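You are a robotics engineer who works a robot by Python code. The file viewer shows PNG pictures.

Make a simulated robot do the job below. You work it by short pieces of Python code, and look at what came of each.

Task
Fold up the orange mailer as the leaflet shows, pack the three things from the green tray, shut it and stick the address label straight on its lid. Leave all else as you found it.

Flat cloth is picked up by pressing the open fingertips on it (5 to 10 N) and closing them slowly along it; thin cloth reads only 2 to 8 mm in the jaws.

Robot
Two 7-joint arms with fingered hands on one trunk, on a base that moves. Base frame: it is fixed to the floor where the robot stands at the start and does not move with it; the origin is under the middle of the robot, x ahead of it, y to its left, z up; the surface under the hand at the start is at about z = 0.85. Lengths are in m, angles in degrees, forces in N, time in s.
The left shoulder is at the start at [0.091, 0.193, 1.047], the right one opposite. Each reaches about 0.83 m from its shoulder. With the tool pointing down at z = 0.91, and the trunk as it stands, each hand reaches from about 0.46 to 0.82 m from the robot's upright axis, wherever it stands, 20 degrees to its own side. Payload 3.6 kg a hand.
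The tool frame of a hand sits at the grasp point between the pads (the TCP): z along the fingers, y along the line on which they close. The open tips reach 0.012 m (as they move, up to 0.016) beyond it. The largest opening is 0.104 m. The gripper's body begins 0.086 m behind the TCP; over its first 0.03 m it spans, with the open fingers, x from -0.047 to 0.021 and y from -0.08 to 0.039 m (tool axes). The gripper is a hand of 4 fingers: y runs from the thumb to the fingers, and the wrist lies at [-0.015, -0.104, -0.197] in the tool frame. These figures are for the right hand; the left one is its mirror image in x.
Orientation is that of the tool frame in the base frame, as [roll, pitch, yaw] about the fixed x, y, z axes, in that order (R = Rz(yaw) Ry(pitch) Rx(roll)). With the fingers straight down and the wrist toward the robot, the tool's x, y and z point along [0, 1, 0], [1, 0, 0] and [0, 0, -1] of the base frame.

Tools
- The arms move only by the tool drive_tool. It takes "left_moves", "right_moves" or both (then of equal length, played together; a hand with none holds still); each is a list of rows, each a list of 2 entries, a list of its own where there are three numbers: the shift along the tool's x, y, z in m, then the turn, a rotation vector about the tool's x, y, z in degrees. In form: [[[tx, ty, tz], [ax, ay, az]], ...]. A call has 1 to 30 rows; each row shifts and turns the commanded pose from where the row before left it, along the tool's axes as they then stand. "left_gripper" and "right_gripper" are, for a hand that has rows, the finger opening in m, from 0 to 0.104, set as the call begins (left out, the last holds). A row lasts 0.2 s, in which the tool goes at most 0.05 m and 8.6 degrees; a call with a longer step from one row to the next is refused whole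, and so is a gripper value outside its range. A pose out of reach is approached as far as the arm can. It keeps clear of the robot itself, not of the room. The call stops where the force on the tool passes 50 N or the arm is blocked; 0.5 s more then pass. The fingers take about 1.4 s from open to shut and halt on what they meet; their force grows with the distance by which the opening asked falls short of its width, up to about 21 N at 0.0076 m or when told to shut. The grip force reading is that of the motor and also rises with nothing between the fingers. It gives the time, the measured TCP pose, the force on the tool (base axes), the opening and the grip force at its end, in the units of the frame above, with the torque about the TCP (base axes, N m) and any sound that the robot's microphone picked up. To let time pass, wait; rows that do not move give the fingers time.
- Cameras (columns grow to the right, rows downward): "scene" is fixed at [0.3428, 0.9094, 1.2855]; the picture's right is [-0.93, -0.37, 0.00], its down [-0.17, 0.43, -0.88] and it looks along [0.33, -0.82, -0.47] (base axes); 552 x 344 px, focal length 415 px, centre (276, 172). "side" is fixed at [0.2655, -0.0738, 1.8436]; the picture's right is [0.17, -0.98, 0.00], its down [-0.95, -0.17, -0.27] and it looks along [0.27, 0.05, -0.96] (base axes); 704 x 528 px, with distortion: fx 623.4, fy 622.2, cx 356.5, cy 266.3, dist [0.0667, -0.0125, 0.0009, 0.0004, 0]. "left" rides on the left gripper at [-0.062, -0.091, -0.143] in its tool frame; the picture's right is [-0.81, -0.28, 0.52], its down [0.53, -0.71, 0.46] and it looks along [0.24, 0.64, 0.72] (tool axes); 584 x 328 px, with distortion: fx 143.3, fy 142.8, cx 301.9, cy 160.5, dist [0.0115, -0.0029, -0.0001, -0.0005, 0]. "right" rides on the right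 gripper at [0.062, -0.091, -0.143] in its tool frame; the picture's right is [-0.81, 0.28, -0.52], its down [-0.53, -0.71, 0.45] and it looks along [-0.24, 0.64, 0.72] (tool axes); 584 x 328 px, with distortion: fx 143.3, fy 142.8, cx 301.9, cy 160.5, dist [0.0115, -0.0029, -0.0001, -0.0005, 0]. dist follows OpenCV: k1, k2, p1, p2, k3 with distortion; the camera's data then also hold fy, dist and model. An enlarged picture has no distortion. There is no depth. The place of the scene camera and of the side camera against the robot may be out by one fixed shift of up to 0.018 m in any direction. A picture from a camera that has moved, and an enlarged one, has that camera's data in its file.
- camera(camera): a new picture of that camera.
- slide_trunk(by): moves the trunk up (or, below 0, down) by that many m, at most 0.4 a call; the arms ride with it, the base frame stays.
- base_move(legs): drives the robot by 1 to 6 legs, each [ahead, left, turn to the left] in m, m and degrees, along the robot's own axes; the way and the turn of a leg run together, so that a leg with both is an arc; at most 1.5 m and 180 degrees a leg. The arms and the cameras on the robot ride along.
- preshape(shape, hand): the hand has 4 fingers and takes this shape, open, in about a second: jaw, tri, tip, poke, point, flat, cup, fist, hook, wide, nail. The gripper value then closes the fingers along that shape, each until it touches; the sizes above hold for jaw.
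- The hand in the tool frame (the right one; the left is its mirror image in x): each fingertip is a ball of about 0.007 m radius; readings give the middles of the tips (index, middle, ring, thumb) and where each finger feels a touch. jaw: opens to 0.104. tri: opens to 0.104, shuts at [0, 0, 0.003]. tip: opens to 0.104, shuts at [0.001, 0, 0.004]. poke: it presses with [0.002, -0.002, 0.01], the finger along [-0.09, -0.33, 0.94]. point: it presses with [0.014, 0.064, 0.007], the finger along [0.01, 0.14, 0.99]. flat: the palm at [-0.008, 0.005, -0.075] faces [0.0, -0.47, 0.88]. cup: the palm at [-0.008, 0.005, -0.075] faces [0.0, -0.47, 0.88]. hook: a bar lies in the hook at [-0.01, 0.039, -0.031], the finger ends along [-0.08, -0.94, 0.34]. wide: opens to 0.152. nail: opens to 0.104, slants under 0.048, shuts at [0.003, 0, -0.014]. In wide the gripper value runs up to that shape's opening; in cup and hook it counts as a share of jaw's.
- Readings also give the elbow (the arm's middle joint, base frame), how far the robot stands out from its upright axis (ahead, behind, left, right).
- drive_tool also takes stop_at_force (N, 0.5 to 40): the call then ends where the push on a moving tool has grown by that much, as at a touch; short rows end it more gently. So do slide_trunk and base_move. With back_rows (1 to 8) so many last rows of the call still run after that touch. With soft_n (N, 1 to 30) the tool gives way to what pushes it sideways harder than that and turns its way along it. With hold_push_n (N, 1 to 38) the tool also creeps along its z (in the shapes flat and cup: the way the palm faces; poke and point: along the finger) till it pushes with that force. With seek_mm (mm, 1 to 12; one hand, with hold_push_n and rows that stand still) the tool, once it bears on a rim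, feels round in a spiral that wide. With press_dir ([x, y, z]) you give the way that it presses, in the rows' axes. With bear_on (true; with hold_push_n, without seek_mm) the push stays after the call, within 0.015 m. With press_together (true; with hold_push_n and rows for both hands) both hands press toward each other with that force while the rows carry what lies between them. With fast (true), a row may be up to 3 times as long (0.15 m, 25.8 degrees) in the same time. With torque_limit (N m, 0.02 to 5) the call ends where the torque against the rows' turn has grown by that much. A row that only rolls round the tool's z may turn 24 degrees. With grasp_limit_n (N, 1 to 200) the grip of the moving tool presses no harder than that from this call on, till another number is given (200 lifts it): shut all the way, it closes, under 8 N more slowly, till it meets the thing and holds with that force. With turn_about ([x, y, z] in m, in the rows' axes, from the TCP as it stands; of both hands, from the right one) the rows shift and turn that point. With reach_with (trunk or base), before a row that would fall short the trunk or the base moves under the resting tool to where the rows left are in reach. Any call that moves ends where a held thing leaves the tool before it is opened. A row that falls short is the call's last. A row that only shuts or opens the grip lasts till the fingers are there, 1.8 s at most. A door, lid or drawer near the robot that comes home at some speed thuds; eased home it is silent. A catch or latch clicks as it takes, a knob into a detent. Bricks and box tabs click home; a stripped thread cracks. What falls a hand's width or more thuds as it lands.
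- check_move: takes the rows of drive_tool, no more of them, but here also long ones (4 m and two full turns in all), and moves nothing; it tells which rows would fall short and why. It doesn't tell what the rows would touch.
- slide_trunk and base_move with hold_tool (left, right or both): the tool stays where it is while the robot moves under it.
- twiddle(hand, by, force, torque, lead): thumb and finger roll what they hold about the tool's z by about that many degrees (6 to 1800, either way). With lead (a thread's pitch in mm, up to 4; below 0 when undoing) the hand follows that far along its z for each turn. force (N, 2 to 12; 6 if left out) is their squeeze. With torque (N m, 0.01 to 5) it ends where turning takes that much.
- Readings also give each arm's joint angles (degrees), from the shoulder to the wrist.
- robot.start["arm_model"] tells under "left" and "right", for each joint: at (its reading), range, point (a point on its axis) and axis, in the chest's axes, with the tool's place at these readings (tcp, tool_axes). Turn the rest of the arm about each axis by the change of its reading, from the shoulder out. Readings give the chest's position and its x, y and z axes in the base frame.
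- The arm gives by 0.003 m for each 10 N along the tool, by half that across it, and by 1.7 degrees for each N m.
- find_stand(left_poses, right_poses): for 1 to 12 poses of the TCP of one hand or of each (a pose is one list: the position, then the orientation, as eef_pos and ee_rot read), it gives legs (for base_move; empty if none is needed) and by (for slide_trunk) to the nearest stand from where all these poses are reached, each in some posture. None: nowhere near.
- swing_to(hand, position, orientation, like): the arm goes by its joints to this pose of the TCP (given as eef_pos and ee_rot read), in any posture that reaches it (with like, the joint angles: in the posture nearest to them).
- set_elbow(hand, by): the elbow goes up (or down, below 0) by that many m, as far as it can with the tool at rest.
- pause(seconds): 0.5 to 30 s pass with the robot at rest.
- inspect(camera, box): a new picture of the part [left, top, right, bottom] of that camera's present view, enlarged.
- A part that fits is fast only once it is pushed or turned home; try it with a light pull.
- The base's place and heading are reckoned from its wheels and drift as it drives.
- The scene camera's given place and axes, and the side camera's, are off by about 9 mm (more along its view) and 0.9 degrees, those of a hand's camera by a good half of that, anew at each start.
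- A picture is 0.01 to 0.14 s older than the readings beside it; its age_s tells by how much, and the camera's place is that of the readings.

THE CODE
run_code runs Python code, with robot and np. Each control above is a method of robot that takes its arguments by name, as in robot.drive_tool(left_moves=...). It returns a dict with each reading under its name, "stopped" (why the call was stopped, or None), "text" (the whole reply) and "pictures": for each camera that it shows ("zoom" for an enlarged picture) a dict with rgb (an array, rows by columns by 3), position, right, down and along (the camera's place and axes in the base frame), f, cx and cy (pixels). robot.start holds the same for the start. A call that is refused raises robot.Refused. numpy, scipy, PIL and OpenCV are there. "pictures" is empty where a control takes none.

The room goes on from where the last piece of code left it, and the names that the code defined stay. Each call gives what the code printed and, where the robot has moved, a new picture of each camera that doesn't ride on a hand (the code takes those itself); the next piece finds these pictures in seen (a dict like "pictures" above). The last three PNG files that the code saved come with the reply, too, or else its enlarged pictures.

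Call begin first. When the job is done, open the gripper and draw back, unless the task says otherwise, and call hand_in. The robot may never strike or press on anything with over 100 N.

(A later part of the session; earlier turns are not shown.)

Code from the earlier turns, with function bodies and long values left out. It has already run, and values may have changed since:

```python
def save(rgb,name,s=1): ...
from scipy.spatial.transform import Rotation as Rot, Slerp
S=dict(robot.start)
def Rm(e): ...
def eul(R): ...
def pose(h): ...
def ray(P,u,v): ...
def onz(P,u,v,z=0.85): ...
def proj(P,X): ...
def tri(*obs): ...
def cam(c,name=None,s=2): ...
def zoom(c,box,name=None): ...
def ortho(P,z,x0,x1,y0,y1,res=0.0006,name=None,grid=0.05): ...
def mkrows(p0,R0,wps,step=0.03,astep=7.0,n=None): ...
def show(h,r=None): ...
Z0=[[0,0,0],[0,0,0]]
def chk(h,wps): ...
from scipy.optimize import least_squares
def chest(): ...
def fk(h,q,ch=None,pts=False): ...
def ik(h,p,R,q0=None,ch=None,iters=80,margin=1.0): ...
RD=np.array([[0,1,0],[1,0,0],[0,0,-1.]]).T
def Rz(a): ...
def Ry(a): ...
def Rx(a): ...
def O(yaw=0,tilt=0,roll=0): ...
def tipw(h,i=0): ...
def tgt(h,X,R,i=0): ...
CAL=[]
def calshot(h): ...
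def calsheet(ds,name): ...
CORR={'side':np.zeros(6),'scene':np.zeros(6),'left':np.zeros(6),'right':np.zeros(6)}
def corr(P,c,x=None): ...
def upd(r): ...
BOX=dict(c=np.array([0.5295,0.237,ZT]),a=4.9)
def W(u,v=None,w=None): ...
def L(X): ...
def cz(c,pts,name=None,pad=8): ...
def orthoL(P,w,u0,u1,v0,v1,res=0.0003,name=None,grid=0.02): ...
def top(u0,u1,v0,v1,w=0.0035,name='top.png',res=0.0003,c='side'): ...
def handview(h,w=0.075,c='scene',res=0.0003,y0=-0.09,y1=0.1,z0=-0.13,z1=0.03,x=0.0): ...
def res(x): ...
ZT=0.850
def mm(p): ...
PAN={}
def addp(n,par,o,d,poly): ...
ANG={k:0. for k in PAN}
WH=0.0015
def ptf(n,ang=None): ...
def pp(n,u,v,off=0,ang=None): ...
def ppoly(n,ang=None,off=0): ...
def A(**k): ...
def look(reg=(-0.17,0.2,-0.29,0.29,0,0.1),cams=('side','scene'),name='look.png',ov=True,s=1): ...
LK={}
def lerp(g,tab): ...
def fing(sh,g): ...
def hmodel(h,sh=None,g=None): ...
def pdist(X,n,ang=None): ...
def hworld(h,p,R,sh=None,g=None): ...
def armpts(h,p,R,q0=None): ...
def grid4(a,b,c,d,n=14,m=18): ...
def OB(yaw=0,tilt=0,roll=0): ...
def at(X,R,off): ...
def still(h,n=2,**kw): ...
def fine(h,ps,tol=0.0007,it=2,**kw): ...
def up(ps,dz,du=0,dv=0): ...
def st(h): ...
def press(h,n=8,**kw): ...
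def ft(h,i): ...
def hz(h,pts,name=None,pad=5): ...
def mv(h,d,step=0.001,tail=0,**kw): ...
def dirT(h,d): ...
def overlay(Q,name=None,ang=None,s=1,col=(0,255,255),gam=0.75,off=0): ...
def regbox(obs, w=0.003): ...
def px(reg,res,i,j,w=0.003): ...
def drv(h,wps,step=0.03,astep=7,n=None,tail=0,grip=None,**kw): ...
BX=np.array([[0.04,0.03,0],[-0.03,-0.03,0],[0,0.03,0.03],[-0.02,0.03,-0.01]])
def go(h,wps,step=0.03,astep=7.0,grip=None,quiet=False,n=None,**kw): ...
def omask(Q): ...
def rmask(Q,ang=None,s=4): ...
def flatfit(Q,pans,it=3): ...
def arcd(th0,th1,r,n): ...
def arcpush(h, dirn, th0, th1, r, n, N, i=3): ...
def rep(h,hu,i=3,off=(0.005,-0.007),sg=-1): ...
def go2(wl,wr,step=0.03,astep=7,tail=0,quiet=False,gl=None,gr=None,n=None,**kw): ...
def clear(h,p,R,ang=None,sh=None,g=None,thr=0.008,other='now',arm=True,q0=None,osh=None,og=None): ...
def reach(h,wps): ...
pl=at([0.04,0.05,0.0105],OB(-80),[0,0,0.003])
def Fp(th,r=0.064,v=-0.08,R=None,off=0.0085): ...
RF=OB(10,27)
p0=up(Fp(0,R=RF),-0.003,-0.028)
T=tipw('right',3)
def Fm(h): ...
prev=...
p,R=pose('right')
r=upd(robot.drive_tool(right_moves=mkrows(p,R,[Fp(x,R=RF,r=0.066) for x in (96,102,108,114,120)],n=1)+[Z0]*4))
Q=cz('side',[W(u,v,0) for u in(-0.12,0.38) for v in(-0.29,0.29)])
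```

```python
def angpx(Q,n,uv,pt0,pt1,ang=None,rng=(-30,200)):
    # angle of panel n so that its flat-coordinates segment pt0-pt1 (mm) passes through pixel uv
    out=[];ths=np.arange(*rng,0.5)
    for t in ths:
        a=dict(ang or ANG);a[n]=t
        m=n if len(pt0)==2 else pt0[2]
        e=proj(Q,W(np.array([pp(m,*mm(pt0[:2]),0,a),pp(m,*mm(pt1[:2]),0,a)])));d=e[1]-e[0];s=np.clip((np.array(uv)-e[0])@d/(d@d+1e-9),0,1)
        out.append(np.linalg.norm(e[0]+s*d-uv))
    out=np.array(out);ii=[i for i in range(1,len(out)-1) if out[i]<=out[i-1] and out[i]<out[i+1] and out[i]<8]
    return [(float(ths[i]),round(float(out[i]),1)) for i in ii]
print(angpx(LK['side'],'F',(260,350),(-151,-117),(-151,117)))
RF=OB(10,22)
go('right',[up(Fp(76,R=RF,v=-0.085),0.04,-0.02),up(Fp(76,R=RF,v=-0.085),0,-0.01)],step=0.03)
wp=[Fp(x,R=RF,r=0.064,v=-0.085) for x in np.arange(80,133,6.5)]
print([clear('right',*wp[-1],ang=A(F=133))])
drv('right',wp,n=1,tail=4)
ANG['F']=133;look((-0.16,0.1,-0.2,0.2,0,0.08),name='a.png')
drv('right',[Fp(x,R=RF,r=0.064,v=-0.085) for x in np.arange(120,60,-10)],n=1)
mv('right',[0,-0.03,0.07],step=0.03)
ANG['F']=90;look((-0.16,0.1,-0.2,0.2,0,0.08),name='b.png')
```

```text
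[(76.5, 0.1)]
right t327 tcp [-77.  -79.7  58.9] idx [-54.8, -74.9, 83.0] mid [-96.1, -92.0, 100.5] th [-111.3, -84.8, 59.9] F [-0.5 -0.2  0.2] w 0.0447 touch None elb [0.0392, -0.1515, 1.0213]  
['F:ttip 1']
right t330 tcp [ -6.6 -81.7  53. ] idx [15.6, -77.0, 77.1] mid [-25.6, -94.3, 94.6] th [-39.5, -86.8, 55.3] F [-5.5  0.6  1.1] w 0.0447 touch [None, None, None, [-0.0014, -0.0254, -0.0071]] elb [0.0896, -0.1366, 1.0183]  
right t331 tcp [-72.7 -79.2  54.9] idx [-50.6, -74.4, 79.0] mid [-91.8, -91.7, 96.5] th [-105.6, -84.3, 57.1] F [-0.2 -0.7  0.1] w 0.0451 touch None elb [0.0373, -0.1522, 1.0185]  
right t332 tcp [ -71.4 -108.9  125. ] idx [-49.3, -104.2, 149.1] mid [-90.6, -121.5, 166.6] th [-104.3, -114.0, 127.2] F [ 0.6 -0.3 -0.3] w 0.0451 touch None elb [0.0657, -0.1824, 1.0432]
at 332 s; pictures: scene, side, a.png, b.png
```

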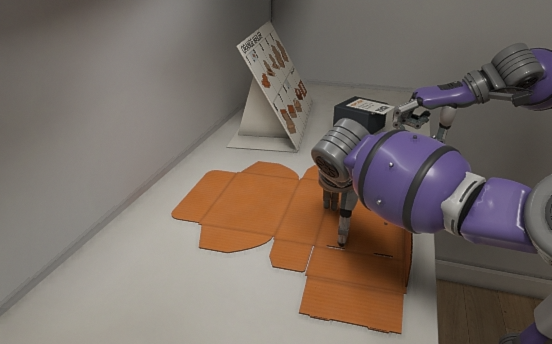

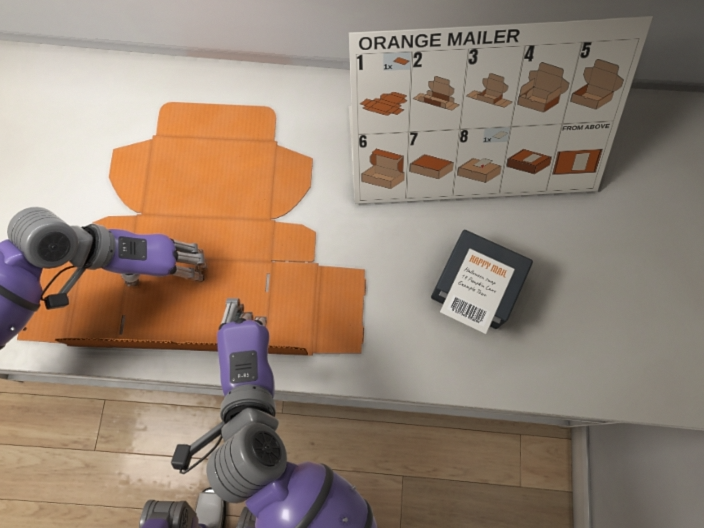

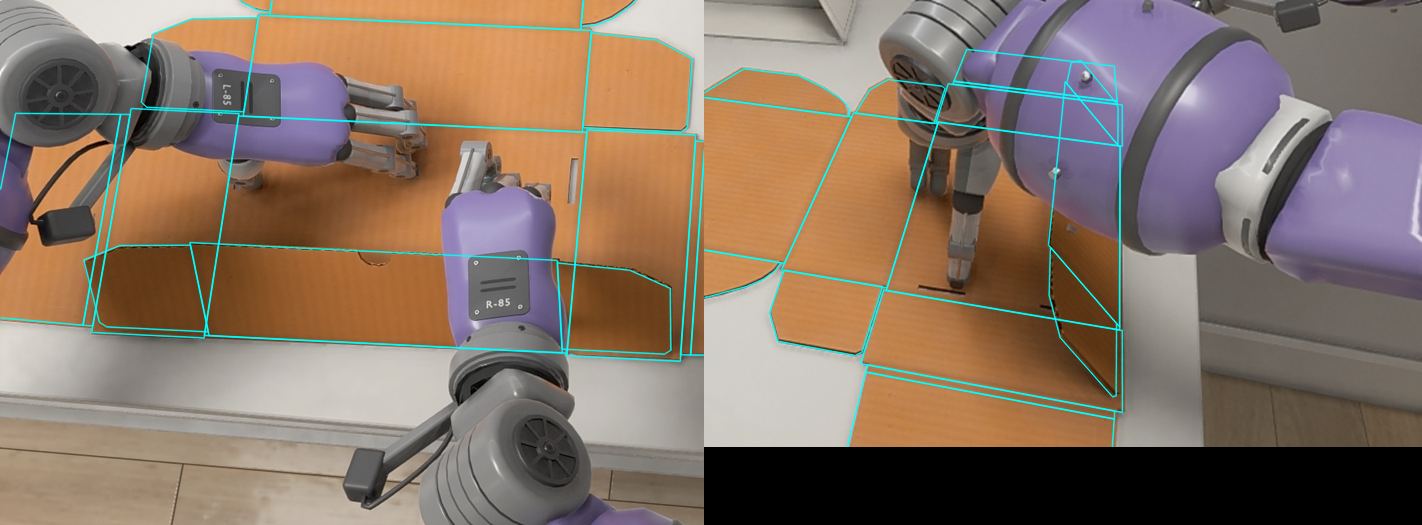

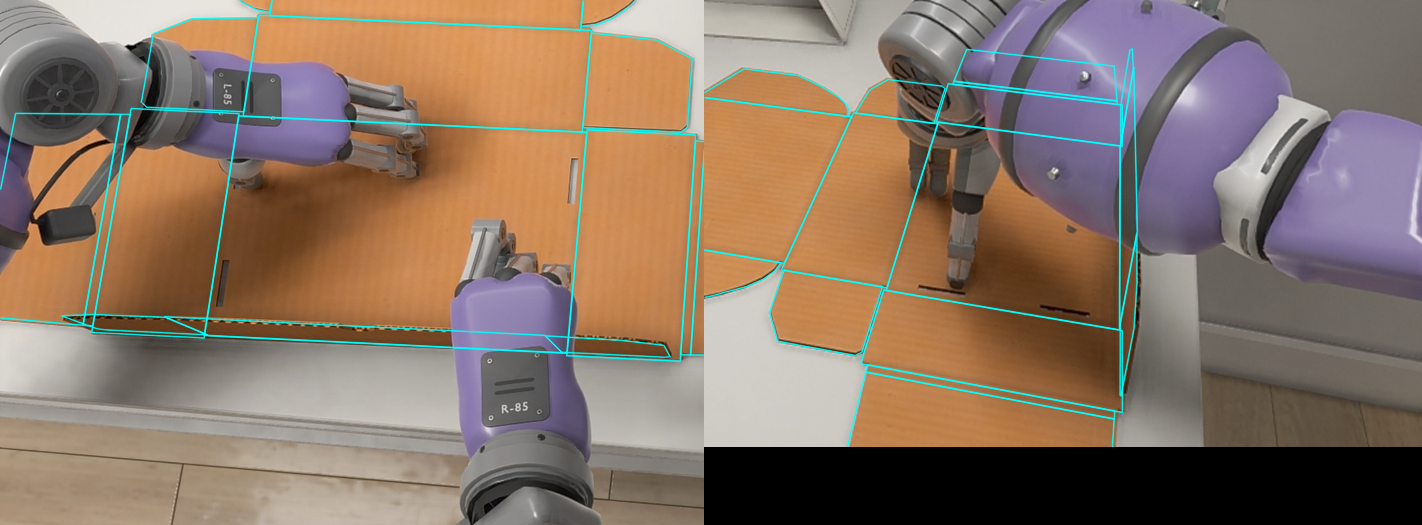

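```python
ANG['F']=89;ANG['pitch']=0.
def ptf(n,ang=None):
    ang=ang or ANG;p=PAN[n]
    if p['par'] is None:
        R=Ry(ang.get('pitch',0));o=np.array([PAN['B']['o'][0],0,0]);return R,o-R@o+np.array([0,0,WH])
    R,t=ptf(p['par'],ang);d=np.r_[p['d'],0];o=np.r_[p['o'],0]
    Ri=Rot.from_rotvec(np.cross(d,[0,0,1])*np.radians(ang[n])).as_matrix()
    return R@Ri,R@(o-Ri@o)+t
def lift(h,dz=0.06):
    for i in range(3):
        z0=pose(h)[0][2];r=mv(h,[0,0,dz],step=0.02);dz-=pose(h)[0][2]-z0
        if dz<0.008:break
lift('left',0.11)
upd(robot.preshape(shape='jaw',hand='right'));still('right',2,right_gripper=0.04)
r=upd(robot.slide_trunk(by=-0.03));print(S['chest position'])
Q=cz('side',[W(u,v,0) for u in(-0.12,0.38) for v in(-0.29,0.29)])
flatfit(Q,[(n+s_,i) for s_ in 'LR' for n,i in[('w',1),('w',2)]]+[('IR',1),('IR',0),('IR',2),('tuck',3),('eBR',1),('eBR',3)])
pl=at([0.108,0.03,0.0105],OB(-80),[0,0,0.003])
def Pp(ph,v=-0.04): return at(pp('F',-0.0762-0.058,v,0,A(pitch=ph,B=ph)),OB(0,20-0.65*ph),[0,0,0.003])
reach('left',[up(pl,0.08),pl]);q,e,P=ik('left',*pl);print(np.round(q),np.round(P[3],2))
reach('right',[up(Pp(0),0.05)]+[Pp(t) for t in(0,15,30,45,58)])
for t in(0,30,45,52,58):
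    a=A(pitch=t,B=t);q,e,P=ik('right',*Pp(t));print(t,np.round(L(Pp(t)[0]),3),np.round(q),'R:',clear('right',*Pp(t),ang=a,other=pl,g=0.003),'| L:',clear('left',*pl,ang=a,other=None,thr=0.03))
```

```text
left t333 tcp [40.6 48.6 17.5] idx [41.9, -2.8, 14.4] mid [58.7, -2.3, 13.9] th [32.9, 101.4, 13.5] F [-0.6  0.1 -1.1] w 0.0885 touch None elb [0.1937, 0.5011, 1.0758] stopped in row 3 (left hand): the held thing left the tool; the commanded pose is now the  
left t335 tcp [ 37.7  49.8 122.5] idx [39.0, -1.6, 119.3] mid [55.8, -1.1, 118.9] th [30.0, 102.6, 118.6] F [-0.2 -0.4  0.3] w 0.0885 touch None elb [0.2072, 0.5238, 1.1023]  
[0.022, 0.1898, 1.2712]
{'c': array([0.4376, 0.2271, 0.85  ]), 'a': 7.162558970652729} 0.6841681569909213
left every row is in reach
[ 62.  17. -42.  65.  68. -70. -54.] [0.25 0.47 1.06]
right every row is in reach
0 [-0.078 -0.04   0.062] [  0.   6. -35. 134. -33. -65.  29.] R: F:rtip -1 | L: base:ttip 17, B:itip 0, lid:rtip 5, table:itip 3
30 [-0.028 -0.04   0.131] [  33.    0.  -31.  129.  -10. -108.   23.] R: F:rtip -2 | L: base:ttip 17, F:fore 28, B:itip 0, lid:rtip 5, eFL:fore 8, table:itip 3
45 [ 0.009 -0.04   0.154] [  56.   13.  -40.  115.   20. -114.   44.] R: F:rtip -3 | L: base:ttip 17, F:cam -13, B:itip 0, lid:rtip 5, eFL:fore -14, table:itip 3
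52 [ 0.028 -0.04   0.161] [  63.   13.  -41.  107.   27. -114.   45.] R: F:i3 -4 | L: base:ttip 16, F:cam -19, B:itip 0, lid:rtip 5, eFL:cam -15, SL:fore 18, TL:fore 22, IL:fore 23, table:itip 3
58 [ 0.045 -0.04   0.165] [  67.   11.  -40.  100.   30. -114.   43.] R: F:i3 -4 | L: base:ttip 16, F:cam -14, B:itip 0, lid:rtip 5, eFL:cam -11, SL:fore 8, TL:fore 11, IL:fore 13, table:itip 3
at 340 s; pictures: scene, side, 415_zoom.png
```

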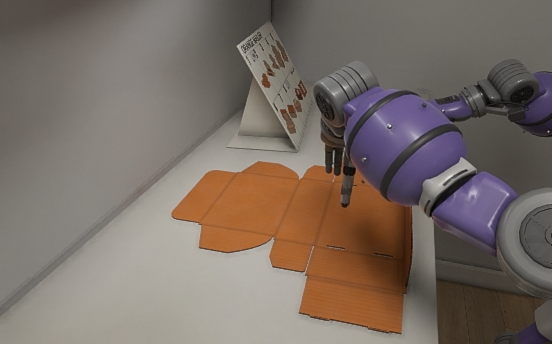

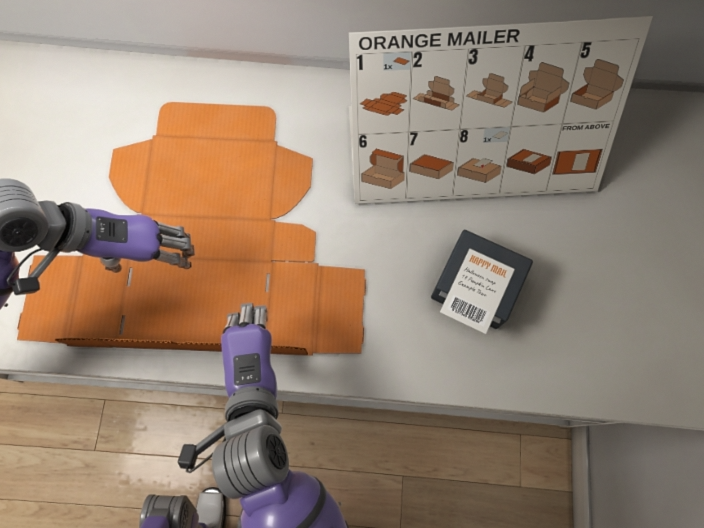

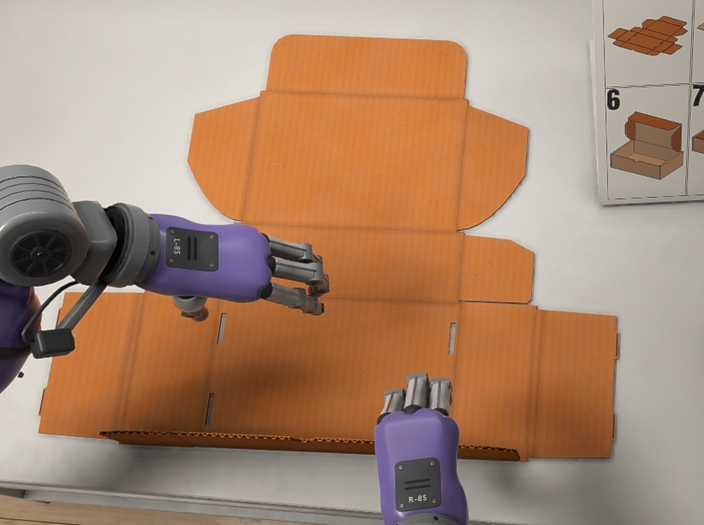

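```python
def ptf(n,ang=None):
    ang=ang or ANG;p=PAN[n]
    if p['par'] is None:
        R=Ry(ang.get('pitch',0));o=np.array([PAN['F']['o'][0],0,0]);return R,o-R@o+np.array([0,0,WH+ang.get('lift',0)])
    R,t=ptf(p['par'],ang);d=np.r_[p['d'],0];o=np.r_[p['o'],0]
    Ri=Rot.from_rotvec(np.cross(d,[0,0,1])*np.radians(ang[n])).as_matrix()
    return R@Ri,R@(o-Ri@o)+t
from scipy.optimize import brentq
def lifted(h):
    a=A(lift=h,B=2.5,lid=2.8,tuck=1.4)
    a['pitch']=brentq(lambda p:pp('tuck',0.368,0,0,dict(a,pitch=p))[2]-0.0015,0,60);return a
def OG(yaw,tilt,rho): return Rz(BOX['a'])@Ry(-rho)@Rz(yaw)@Ry(-tilt)@RD
upd(robot.preshape(shape='nail',hand='left'));still('left',2,left_gripper=0.045);TL=ft('left',3)
aL=lifted(0.115);print(aL['pitch'],pp('wL',0.205,0.168,0,aL))
pg=at(pp('F',-0.0762-0.055,-0.03,0),OB(0,8),[0,0,0.003])
pgl=at(pp('F',-0.0762-0.055,-0.03,0,aL),OB(0,0),[0,0,0.003])
reach('right',[up(pg,0.05),pg,pgl]);print(clear('right',*pg,g=0.003,other=None),'|',clear('right',*pgl,g=0.003,ang=aL,other=None))
for yaw,tl in[(-90,30),(-80,30),(-70,30)]:
    p_=at(pp('wL',0.205,0.152,-0.012,aL),OG(yaw,tl,-8),TL);q,e,P=ik('left',*p_);print(yaw,np.round(q),np.round(P[3],2),clear('left',*p_,ang=aL,other=pgl,thr=0.025));reach('left',[up(p_,0.05,0,0.05),p_])
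```

```text
18.24786290217513 [0.1932 0.168  0.0364]
right every row is in reach
F:rtip -0 | F:rtip -1
-90 [  82.   12.  -27.    3.   95.  -88. -107.] [0.3  0.47 1.13] IK61, lid:itip 10, wL:t2 1, table:t2 12
left left hand would fall short: row 1, 2 (row 1: the arm is stretched; short by 0.052 m and 8.0 degrees; the last pose is in reach with the trunk moved by -0.15 m; with reach_with the robot looks for a place from which the rows are in reach)
-80 [  81.   12.  -24.    3.   95.  -80. -104.] [0.3  0.47 1.13] IK41, lid:itip 10, wL:ttip 2, table:t2 12
left left hand would fall short: row 1, 2 (row 1: the arm is stretched; short by 0.035 m and 5.0 degrees; the last pose is in reach with the trunk moved by -0.2 m; with reach_with the robot looks for a place from which the rows are in reach)
-70 [ 78.  13. -22.   8.  96. -72. -98.] [0.29 0.47 1.11] IK21, lid:itip 11, wL:ttip 2, table:t2 13
left left hand would fall short: row 1, 2 (row 1: the arm is stretched; short by 0.013 m and 2.0 degrees; the last pose is in reach with the trunk moved by -0.1 m; with reach_with the robot looks for a place from which the rows are in reach)
at 342 s; pictures: scene, side
```

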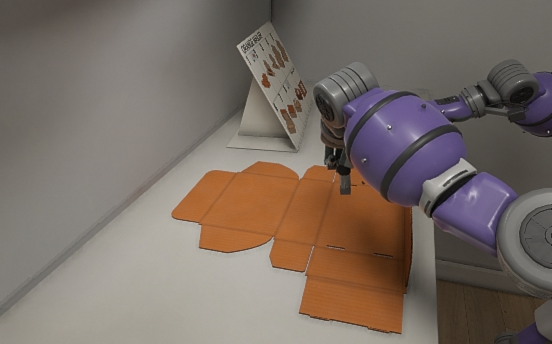

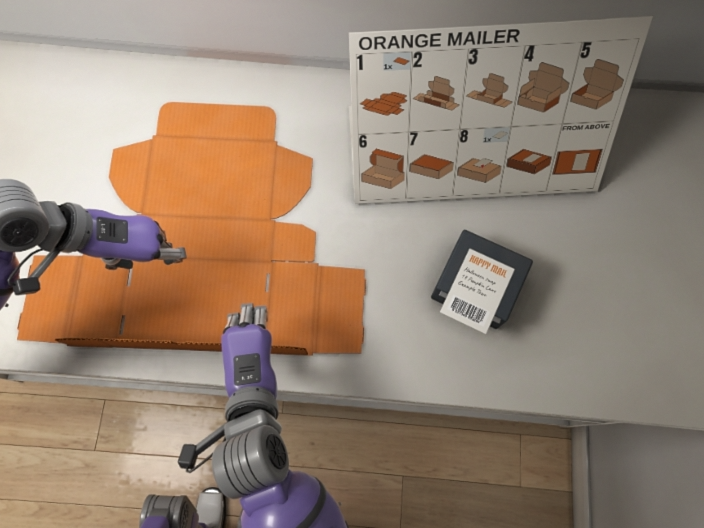

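```python
r=upd(robot.slide_trunk(by=-0.045));print(S['chest position'],S['chest axes'])
for v in(-0.03,0.03):
  pg=at(pp('F',-0.0762-0.055,v,0),OB(0,5),[0,0,0.003])
  pgl=at(pp('F',-0.0762-0.055,v,0,aL),OB(0,0),[0,0,0.003])
  reach('right',[up(pg,0.05),pg,pgl]);print(np.round(ik('right',*pg)[0]),np.round(ik('right',*pgl)[0]))
for yaw,tl,rho in[(-80,30,10),(-70,30,0),(-70,30,15),(-60,30,5),(-80,33,22)]:
    p_=at(pp('wL',0.205,0.152,-0.012,aL),OG(yaw,tl,rho),TL);q,e,P=ik('left',*p_);print(yaw,tl,rho,np.round(q),np.round(P[3],2),clear('left',*p_,ang=aL,other=pgl,thr=0.025));reach('left',[up(p_,0.05,0,0.05),p_])
```

```text
[0.0408, 0.1911, 1.2247] [[0.9129, 0.0666, -0.4028], [-0.0728, 0.9973, 0.0], [0.4017, 0.0293, 0.9153]]
right right hand would fall short: row 1, 3 (row 1: joint 4 at its end (1 is at the shoulder); short by 0.117 m and 15.0 degrees; another posture of the arm reaches the last pose; with reach_with the robot looks for a place from which the rows are in reach)
[ 19.  -3. -35. 140. -26. -98.  17.] [  32.  -22.  -30.  142.  -35. -114.   -2.]
right right hand would fall short: row 1, 3 (row 1: joint 4 at its end (1 is at the shoulder); short by 0.161 m and 14.0 degrees; another posture of the arm reaches the last pose; with reach_with the robot looks for a place from which the rows are in reach)
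[ 18. -12. -43. 132. -36. -96.  19.] [  34.  -22.  -40.  135.  -36. -114.    9.]
-80 30 10 [ 72.  21. -21.  41.  99. -75. -99.] [0.27 0.5  1.04] lid:itip 11, IL:fore 11, wL:ttip 2, table:t2 11
left every row is in reach
-70 30 0 [ 70.  21. -20.  46.  95. -69. -83.] [0.27 0.5  1.03] lid:itip 13, IL:fore 8, wL:ttip 2, table:t2 12
left every row is in reach
-70 30 15 [ 61.  23. -17.  58.  98. -63. -94.] [0.23 0.51 1.  ] lid:itip 15, TL:cam 24, IL:fore -16, wL:ttip 2, table:t2 10
left every row is in reach
-60 30 5 [ 60.  24. -18.  62.  92. -56. -75.] [0.23 0.51 1.  ] lid:itip 16, SL:cam 21, TL:cam 16, IL:fore -17, wL:ttip 2, table:t2 11
left every row is in reach
-80 33 22 [  65.   22.  -18.   48.  103.  -72. -111.] [0.25 0.51 1.02] lid:itip 12, IL:fore -9, wL:ttip 2, table:t2 10
left every row is in reach
at 344 s; pictures: scene, side
```

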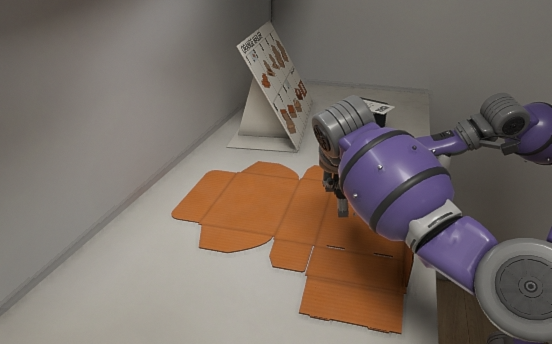

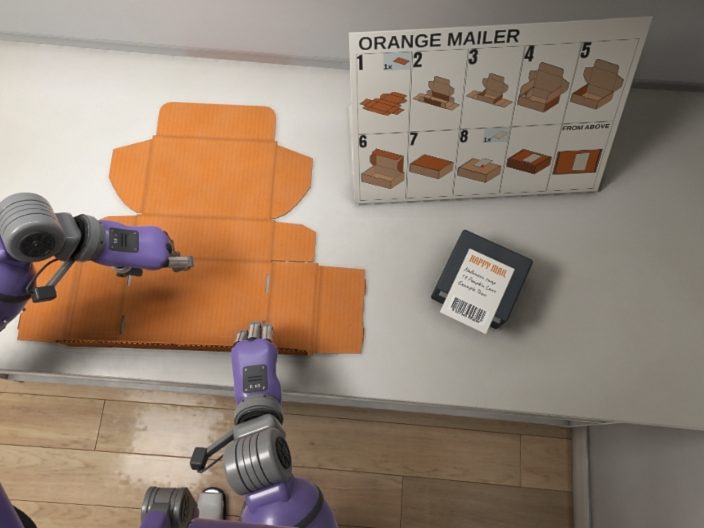

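```python
go('left',[(W(0.1,0.36,0.17),OG(-60,20,0))],step=0.04)
go('right',[(W(-0.03,-0.05,0.16),OB(10,5))],step=0.04)
r=upd(robot.set_elbow(hand='right',by=0.08));print(S['right_elbow'],S['right_joint angles'])
upd(robot.preshape(shape='tip',hand='right'));still('right',2,right_gripper=0.04)
for v,ro,t in[(0.085,0,0),(0.085,20,0),(0.06,15,0),(0.085,25,-8)]:
  pg=at(pp('F',-0.0762-0.062,v,0),OB(0,t,ro),[0,0,0.003]);pgl=at(L(pg[0])+[0.003,0,0.06],OB(0,t-5,ro+8),[0,0,0])
  reach('right',[up(pg,0.05),pg,pgl]);q,e,P=ik('right',*pg);print(np.round(q),np.round(P[3],2),np.round(P[5],2),np.round(ik('right',*pgl)[0]),clear('right',*pg,g=0.003))
```

```text
left t346 tcp [ 99.2 358.7 167.6] idx [110.3, 338.0, 191.0] mid [96.9, 380.6, 209.9] th [80.8, 388.4, 170.4] F [-0.1  0.9 -0.6] w 0.0451 touch None elb [0.1399, 0.6483, 1.0783]  
right t346 tcp [ -83.8 -106.1   20.5] idx [-58.4, -95.0, 24.5] mid [-55.1, -111.8, 23.2] th [-109.6, -110.5, 9.1] F [ 1.1 -0.1  6.8] w 0.0403 touch [None, None, None, [0.0036, -0.0327, 0.0116]] elb [-0.0026, -0.1046, 0.929]  
time: 346.3
left_eef_pos: [0.4914, 0.5953, 1.0172]
left_ee_rot: [159.9, -0.2, 37.5]
left_wrist_force: [0.1, -0.4, -1.0]
left_moment: [0.0, 0.0, 0.04]
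left_gripper_width: 0.0451
left_grip_force: 0.1
left_shape: nail
left_fingertips: [[-0.0008, 0.0301, -0.0139], [0.0092, -0.0043, -0.0466], [0.0249, -0.0073, -0.0551], [-0.0009, -0.0318, -0.0146]]
left_joint angles: [54.1, 56.2, -2.4, 78.1, 102.8, -83.1, -59.0]
left_elbow: [0.1399, 0.6483, 1.0783]
right_eef_pos: [0.3677, 0.1114, 0.8705]
right_ee_rot: [163.2, -1.4, 106.9]
right_wrist_force: [1.1, 0.0, 6.8]
right_moment: [-0.01, 0.15, -0.03]
right_gripper_width: 0.0403
right_grip_force: 0.1
right_shape: jaw
right_fingertips: [[0.0067, 0.0269, 0.0041], [-0.0104, 0.027, 0.0051], [-0.0272, 0.0281, 0.0005], [-0.0003, -0.0284, 0.0033]]
right_touch: [-, -, -, [0.0036, -0.0327, 0.0116]]
right_joint angles: [1.9, 19.6, -19.3, 143.8, -3.9, -64.1, 18.4]
right_elbow: [-0.0026, -0.1046, 0.929]
right hand out of reach, approached as far as the arm can: row 1 (row 1: joint 4 at its end (1 is at the shoulder); short by 0.03 m and 2.0 degrees)
right joints allow a turn about the tool's z of: [20.0, -310.0]
trunk travel left (down, up): [-0.443, 0.093]
robot x, y, heading: [0.0003, 0.1884, 4.3]
stands out: [0.563, 0.26, 0.594, 0.355]
chest position: [0.0411, 0.1912, 1.2246]
chest axes: [[0.9127, 0.0666, -0.4032], [-0.0728, 0.9973, -0.0001], [0.4021, 0.0294, 0.9151]]
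stops so far: 1
Traceback (most recent call last):
  File "code56", line 3, in <module>
    go('right',[(W(-0.03,-0.05,0.16),OB(10,5))],step=0.04)
    ~~^^^^^^^^^^^^^^^^^^^^^^^^^^^^^^^^^^^^^^^^^^^^^^^^^^^^
  File "code35", line 12, in go
    if err>0.012 and not r['stopped'] and 'hold_push_n' not in kw: print(r['text']);raise Exception('SHORT %.3f'%err)
                                                                                    ^^^^^^^^^^^^^^^^^^^^^^^^^^^^^^^^^
Exception: SHORT 0.160
at 346 s; pictures: scene, side
```

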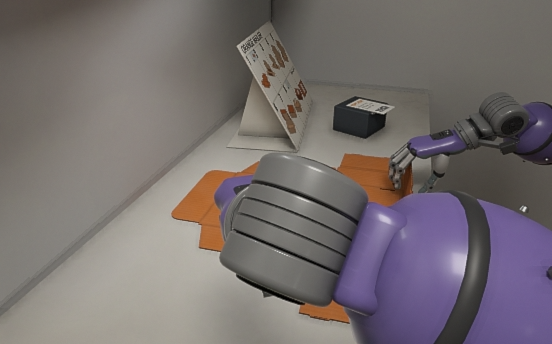

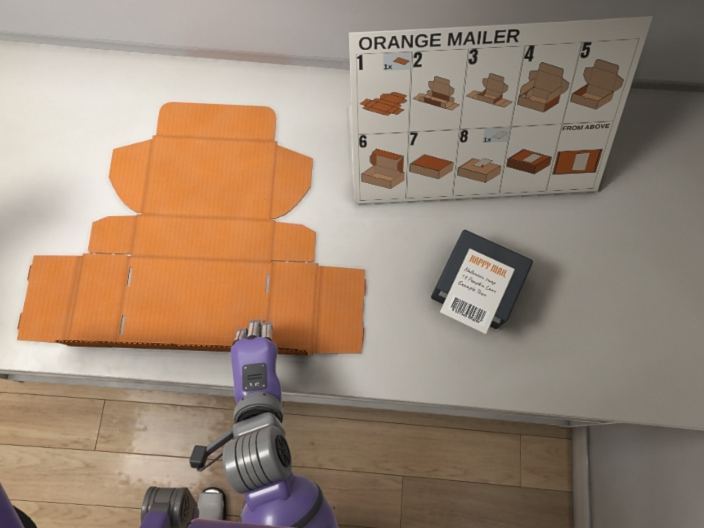

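```python
r=upd(robot.slide_trunk(by=0.085));print(S['chest position'],r['stopped']);st('right');st('left');print(S['right_joint angles'])
```

```text
[-0.0067, 0.1868, 1.3095] None
right t348 tcp [ -86.6 -107.8  101.7] idx [-61.2, -96.8, 105.5] mid [-57.9, -113.5, 104.2] th [-112.7, -111.9, 91.7] F [-0.1  0.2  0.8] w 0.0404 touch None elb [-0.0185, -0.0768, 1.0053]  
left t348 tcp [ 99.3 359.3 252.1] idx [110.5, 338.6, 275.4] mid [97.4, 381.2, 294.5] th [81.0, 389.0, 255.1] F [-0.  -0.3  0.5] w 0.0451 touch None elb [0.1579, 0.6142, 1.1678]  
[-5.4, 14.6, -16.2, 135.7, 1.2, -64.6, 12.2]
at 348 s; pictures: scene, side
```

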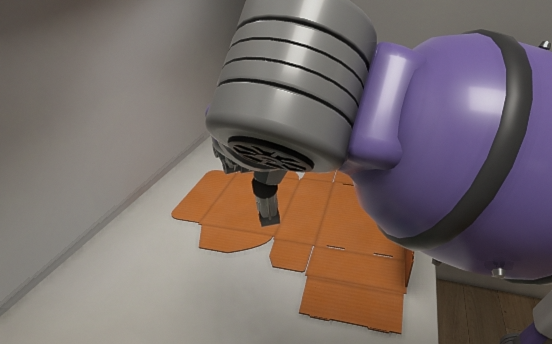

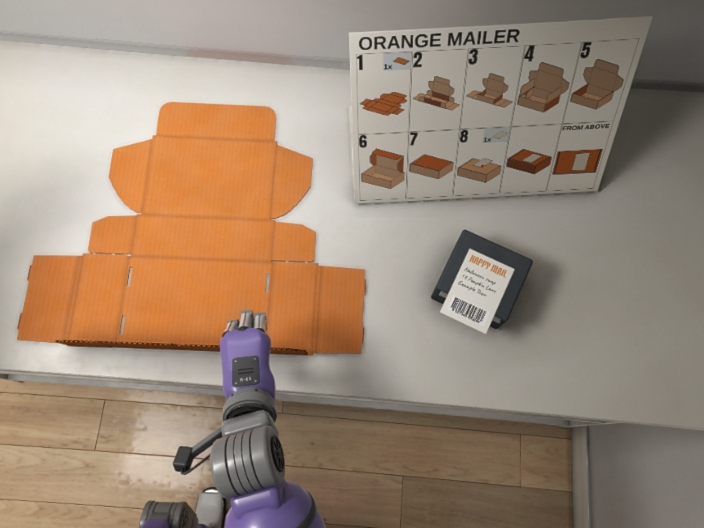

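```python
def guard(**a):
    t=robot.check_move(**a)['text'].split('\n')
    bad=[l for l in t[:3] if 'fall short' in l]
    if bad: raise Exception('UNREACHABLE '+' '.join(bad))
def go(h,wps,step=0.03,astep=7.0,grip=None,quiet=False,n=None,tail=0,**kw):
    p0,R0=pose(h);rows=mkrows(p0,R0,wps,step,astep,n)+[Z0]*tail
    for i in range(0,len(rows),30):
        a={h+'_moves':rows[i:i+30]};guard(**a)
        if grip is not None:a[h+'_gripper']=grip
        r=upd(robot.drive_tool(**a,**kw))
        if r['stopped']: break
    err=np.linalg.norm(pose(h)[0]-wps[-1][0])
    if not quiet: st(h)
    if r['stopped'] and 'stop_at_force' not in kw: raise Exception('STOP '+r['stopped'])
    if err>0.012 and not r['stopped'] and 'hold_push_n' not in kw: print(r['text']);raise Exception('SHORT %.3f'%err)
    return r
go('right',[(W(-0.02,-0.08,0.13),OB(10,10)),(W(0.03,-0.05,0.23),OB(10,5))],step=0.04)
r=upd(robot.set_elbow(hand='right',by=0.08));print(S['right_elbow'],S['right_joint angles'])
upd(robot.preshape(shape='tip',hand='right'));still('right',2,right_gripper=0.04)
r=upd(robot.slide_trunk(by=-0.07));print(S['chest position']);st('right');st('left')
for v,ro,t in[(0.085,0,0),(0.085,20,0),(0.06,15,0),(0.085,25,-8)]:
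  pg=at(pp('F',-0.0762-0.062,v,0),OB(0,t,ro),[0,0,0.003]);pgl=at(L(pg[0])+[0.003,0,0.06],OB(0,t-5,ro+8),[0,0,0])
  reach('right',[up(pg,0.05),pg,pgl]);q,e,P=ik('right',*pg);print(np.round(q),np.round(P[3],2),np.round(P[5],2),np.round(ik('right',*pgl)[0]),clear('right',*pg,g=0.003))
```

```text
right t349 tcp [ 31.9 -50.5 231.6] idx [57.4, -39.2, 229.9] mid [60.6, -56.0, 228.9] th [4.4, -55.1, 227.0] F [ 0.7 -0.2  0.5] w 0.0403 touch None elb [0.2346, -0.0365, 1.0725]  
[0.2721, -0.1207, 1.1542] [62.9, 29.5, -54.6, 116.9, 31.7, -91.0, 50.6]
[0.0378, 0.1898, 1.2375]
right t355 tcp [ 30.7 -50.1 162.9] idx [57.1, -45.2, 160.8] mid [24.2, -60.4, 209.8] th [3.0, -54.8, 157.3] F [ 0.2 -0.6 -0.2] w 0.0404 touch None elb [0.2803, -0.0728, 1.0112]  
left t355 tcp [ 98.8 359.1 185.7] idx [110.1, 338.3, 209.0] mid [96.8, 380.8, 228.1] th [80.5, 388.7, 188.7] F [ 0.3  0.3 -0.5] w 0.0451 touch None elb [0.1611, 0.6289, 1.0692]  
right every row is in reach
[  49.    1.  -65.  121.   -9. -114.   58.] [0.22 0.03 0.96] [0.25 0.27 1.11] [  74.    9.  -70.  126.   27. -114.   86.] F:itip -0
right every row is in reach
[ 39.   9. -55. 129.  -2. -95.  63.] [ 0.18 -0.02  0.94] [0.26 0.21 1.1 ] [  43.    6.  -45.  134.   13. -102.   62.] F:itip -0
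right every row is in reach
[  41.   11.  -55.  131.   -1. -100.   61.] [ 0.19 -0.03  0.94] [0.26 0.2  1.1 ] [  45.    8.  -45.  135.   13. -107.   60.] F:itip -0
right every row is in reach
[ 38.   9. -47. 128.  11. -94.  59.] [ 0.18 -0.02  0.94] [0.29 0.19 1.1 ] [  42.    5.  -37.  131.   25. -101.   58.] F:itip -0
at 355 s; pictures: scene, side
```

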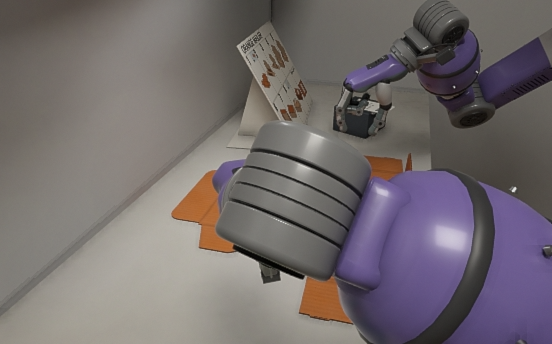

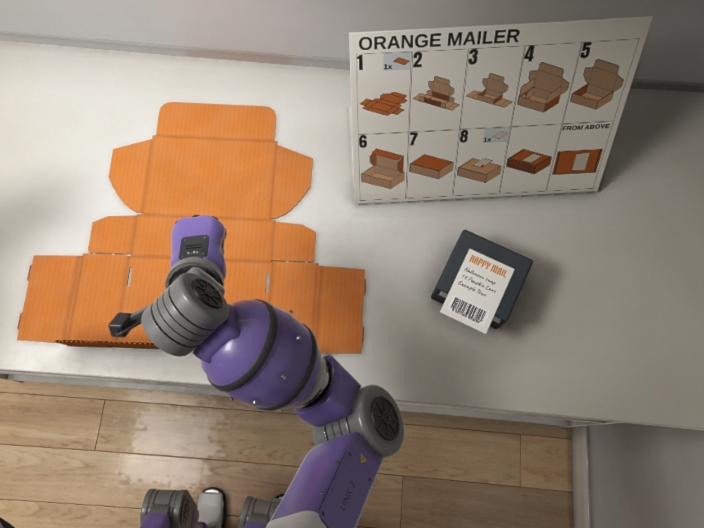

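```python
from scipy import ndimage as ndi
flat={k:0. for k in ANG}
edges=[(n+s_,i) for s_ in 'LR' for n,i in[('I',1),('I',3),('eB',1),('eB',2),('eB',3),('eF',1),('eF',2),('eF',3),('w',1),('w',2),('w',3),('w',4)]]+[('F',1),('tuck',3),('tuck',0),('tuck',6)]
EP=[]
for n,i in edges:
    q=ppoly(n,flat,0.0);EP+=list(np.linspace(q[i],q[(i+1)%len(q)],9)[1:-1])
EP=np.array([0.5298,0.2376,ZT])+np.array(EP)@Rz(4.978).T
outs=[]
for h in('left','right'):
    ds=[d for d in CAL if d['h']==h]
    for d in ds:
        d['hand']['Rt']=d['pose'][1];m=ndi.binary_closing(omask(d['hand']),iterations=1);d['sd']=ndi.distance_transform_edt(~m)-ndi.distance_transform_edt(m);d['sd']-=0.5*np.sign(d['sd'])
        Q=corr(d['hand'],h,np.zeros(6));D=EP-Q['position'];uv=proj(Q,EP)
        d['ok']=((D@Q['along'])>0.35*np.linalg.norm(D,axis=1))&(uv[:,0]>8)&(uv[:,0]<576)&(uv[:,1]>8)&(uv[:,1]<320)
    def f(x):
        return np.r_[np.concatenate([ndi.map_coordinates(d['sd'],proj(corr(d['hand'],h,x),EP[d['ok']])[:,::-1].T,order=1,mode='nearest') for d in ds]),x[:3]/0.004,x[3:]/0.01]
    x=np.zeros(6)
    for sc in(5,2,0.8): x=least_squares(f,x+1e-4,loss='cauchy',f_scale=sc,x_scale=[0.002]*3+[0.01]*3).x
    CORR[h]=x;print(h,x,np.median(np.abs(f(x))))
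    keep=dict(BOX);BOX.update(c=np.array([0.5298,0.2376,ZT]),a=4.978)
    outs.append(np.hstack([overlay(corr(d['hand'],h),ang=flat) for d in (ds[0],ds[3])]));BOX.update(keep)
save(np.vstack(outs),'a.png',1.2)
```

```text
left [-0.001   0.0051  0.0064 -0.0014  0.0001 -0.0051] 0.36096407535072217
right [-0.0005  0.0126  0.0125 -0.008  -0.0034  0.0011] 0.35912164687892056
at 355 s; pictures: a.png
```

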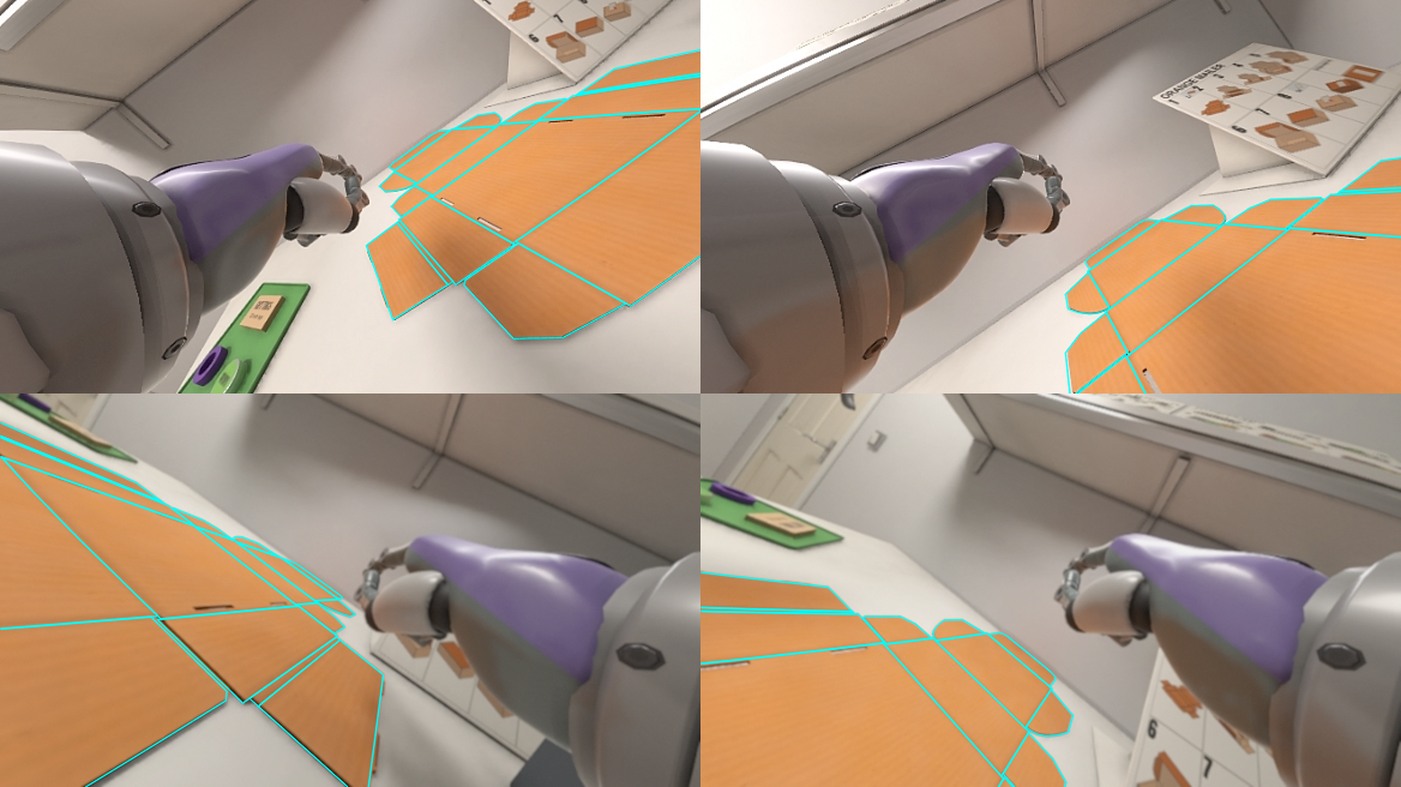

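```python
def hc(h,name=None,ang=None,ov=True,s=2):
    P=cam(h);P['Rt']=pose(h)[1];Q=corr(P,h);LK[h]=Q
    if name: overlay(Q,name,ang=ang,s=s,col=(0,255,255) if ov else None)
    return Q
pg=at(pp('F',-0.0762-0.061,0.085,0),OB(0,0,20),[0,0,0.003])
go('right',[up(pg,0.06,0.01),up(pg,0.04)],step=0.04);fine('right',up(pg,0.03));go('right',[pg],step=0.01);fine('right',pg)
r=still('right',3,right_gripper=0.0,grasp_limit_n=12);st('right');print(S['right_grip_force'])
p,R=pose('right')
pgl=(p+Rz(BOX['a'])@np.array([0.008,-0.005,0.06]),OB(0,-5,28))
go('right',[pgl],step=0.008,tail=2)
hc('left','a.png');look((-0.1,0.37,-0.28,0.28,0,0.1),name='b.png')
```

```text
right t356 tcp [-74.5  84.2 102.9] idx [-47.9, 85.8, 98.7] mid [-78.5, 59.5, 144.4] th [-103.0, 85.5, 100.1] F [ 0.4 -0.5 -0.1] w 0.0404 touch None elb [0.2471, -0.0348, 0.9751]  
right t359 tcp [-79.3  83.9  64.2] idx [-52.7, 85.6, 59.9] mid [-83.1, 59.0, 105.6] th [-107.8, 85.3, 61.5] F [ 0.9 -0.3  0.3] w 0.0404 touch None elb [0.228, -0.051, 0.9652]  
right t363 tcp [-79.7  83.2  67. ] idx [-75.6, 86.1, 63.6] mid [-82.3, 56.4, 116.2] th [-88.0, 84.1, 63.5] F [ 0.  -0.7  0.2] w 0.0 touch [[0.0021, 0.0, 0.0036], None, None, [0.0001, -0.0026, 0.0022]] elb [0.2316, -0.0514, 0.9686]  
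11.8
right t365 tcp [-70.5  77.8 127. ] idx [-66.5, 82.2, 125.3] mid [-67.6, 42.3, 174.2] th [-78.1, 79.7, 125.0] F [-0.9  0.4 -0.3] w 0.0005 touch [[0.0035, -0.0002, 0.0034], None, None, [0.0004, -0.0032, 0.0019]] elb [0.2491, -0.0549, 0.9813]
at 365 s; pictures: scene, side, a.png, b.png
```

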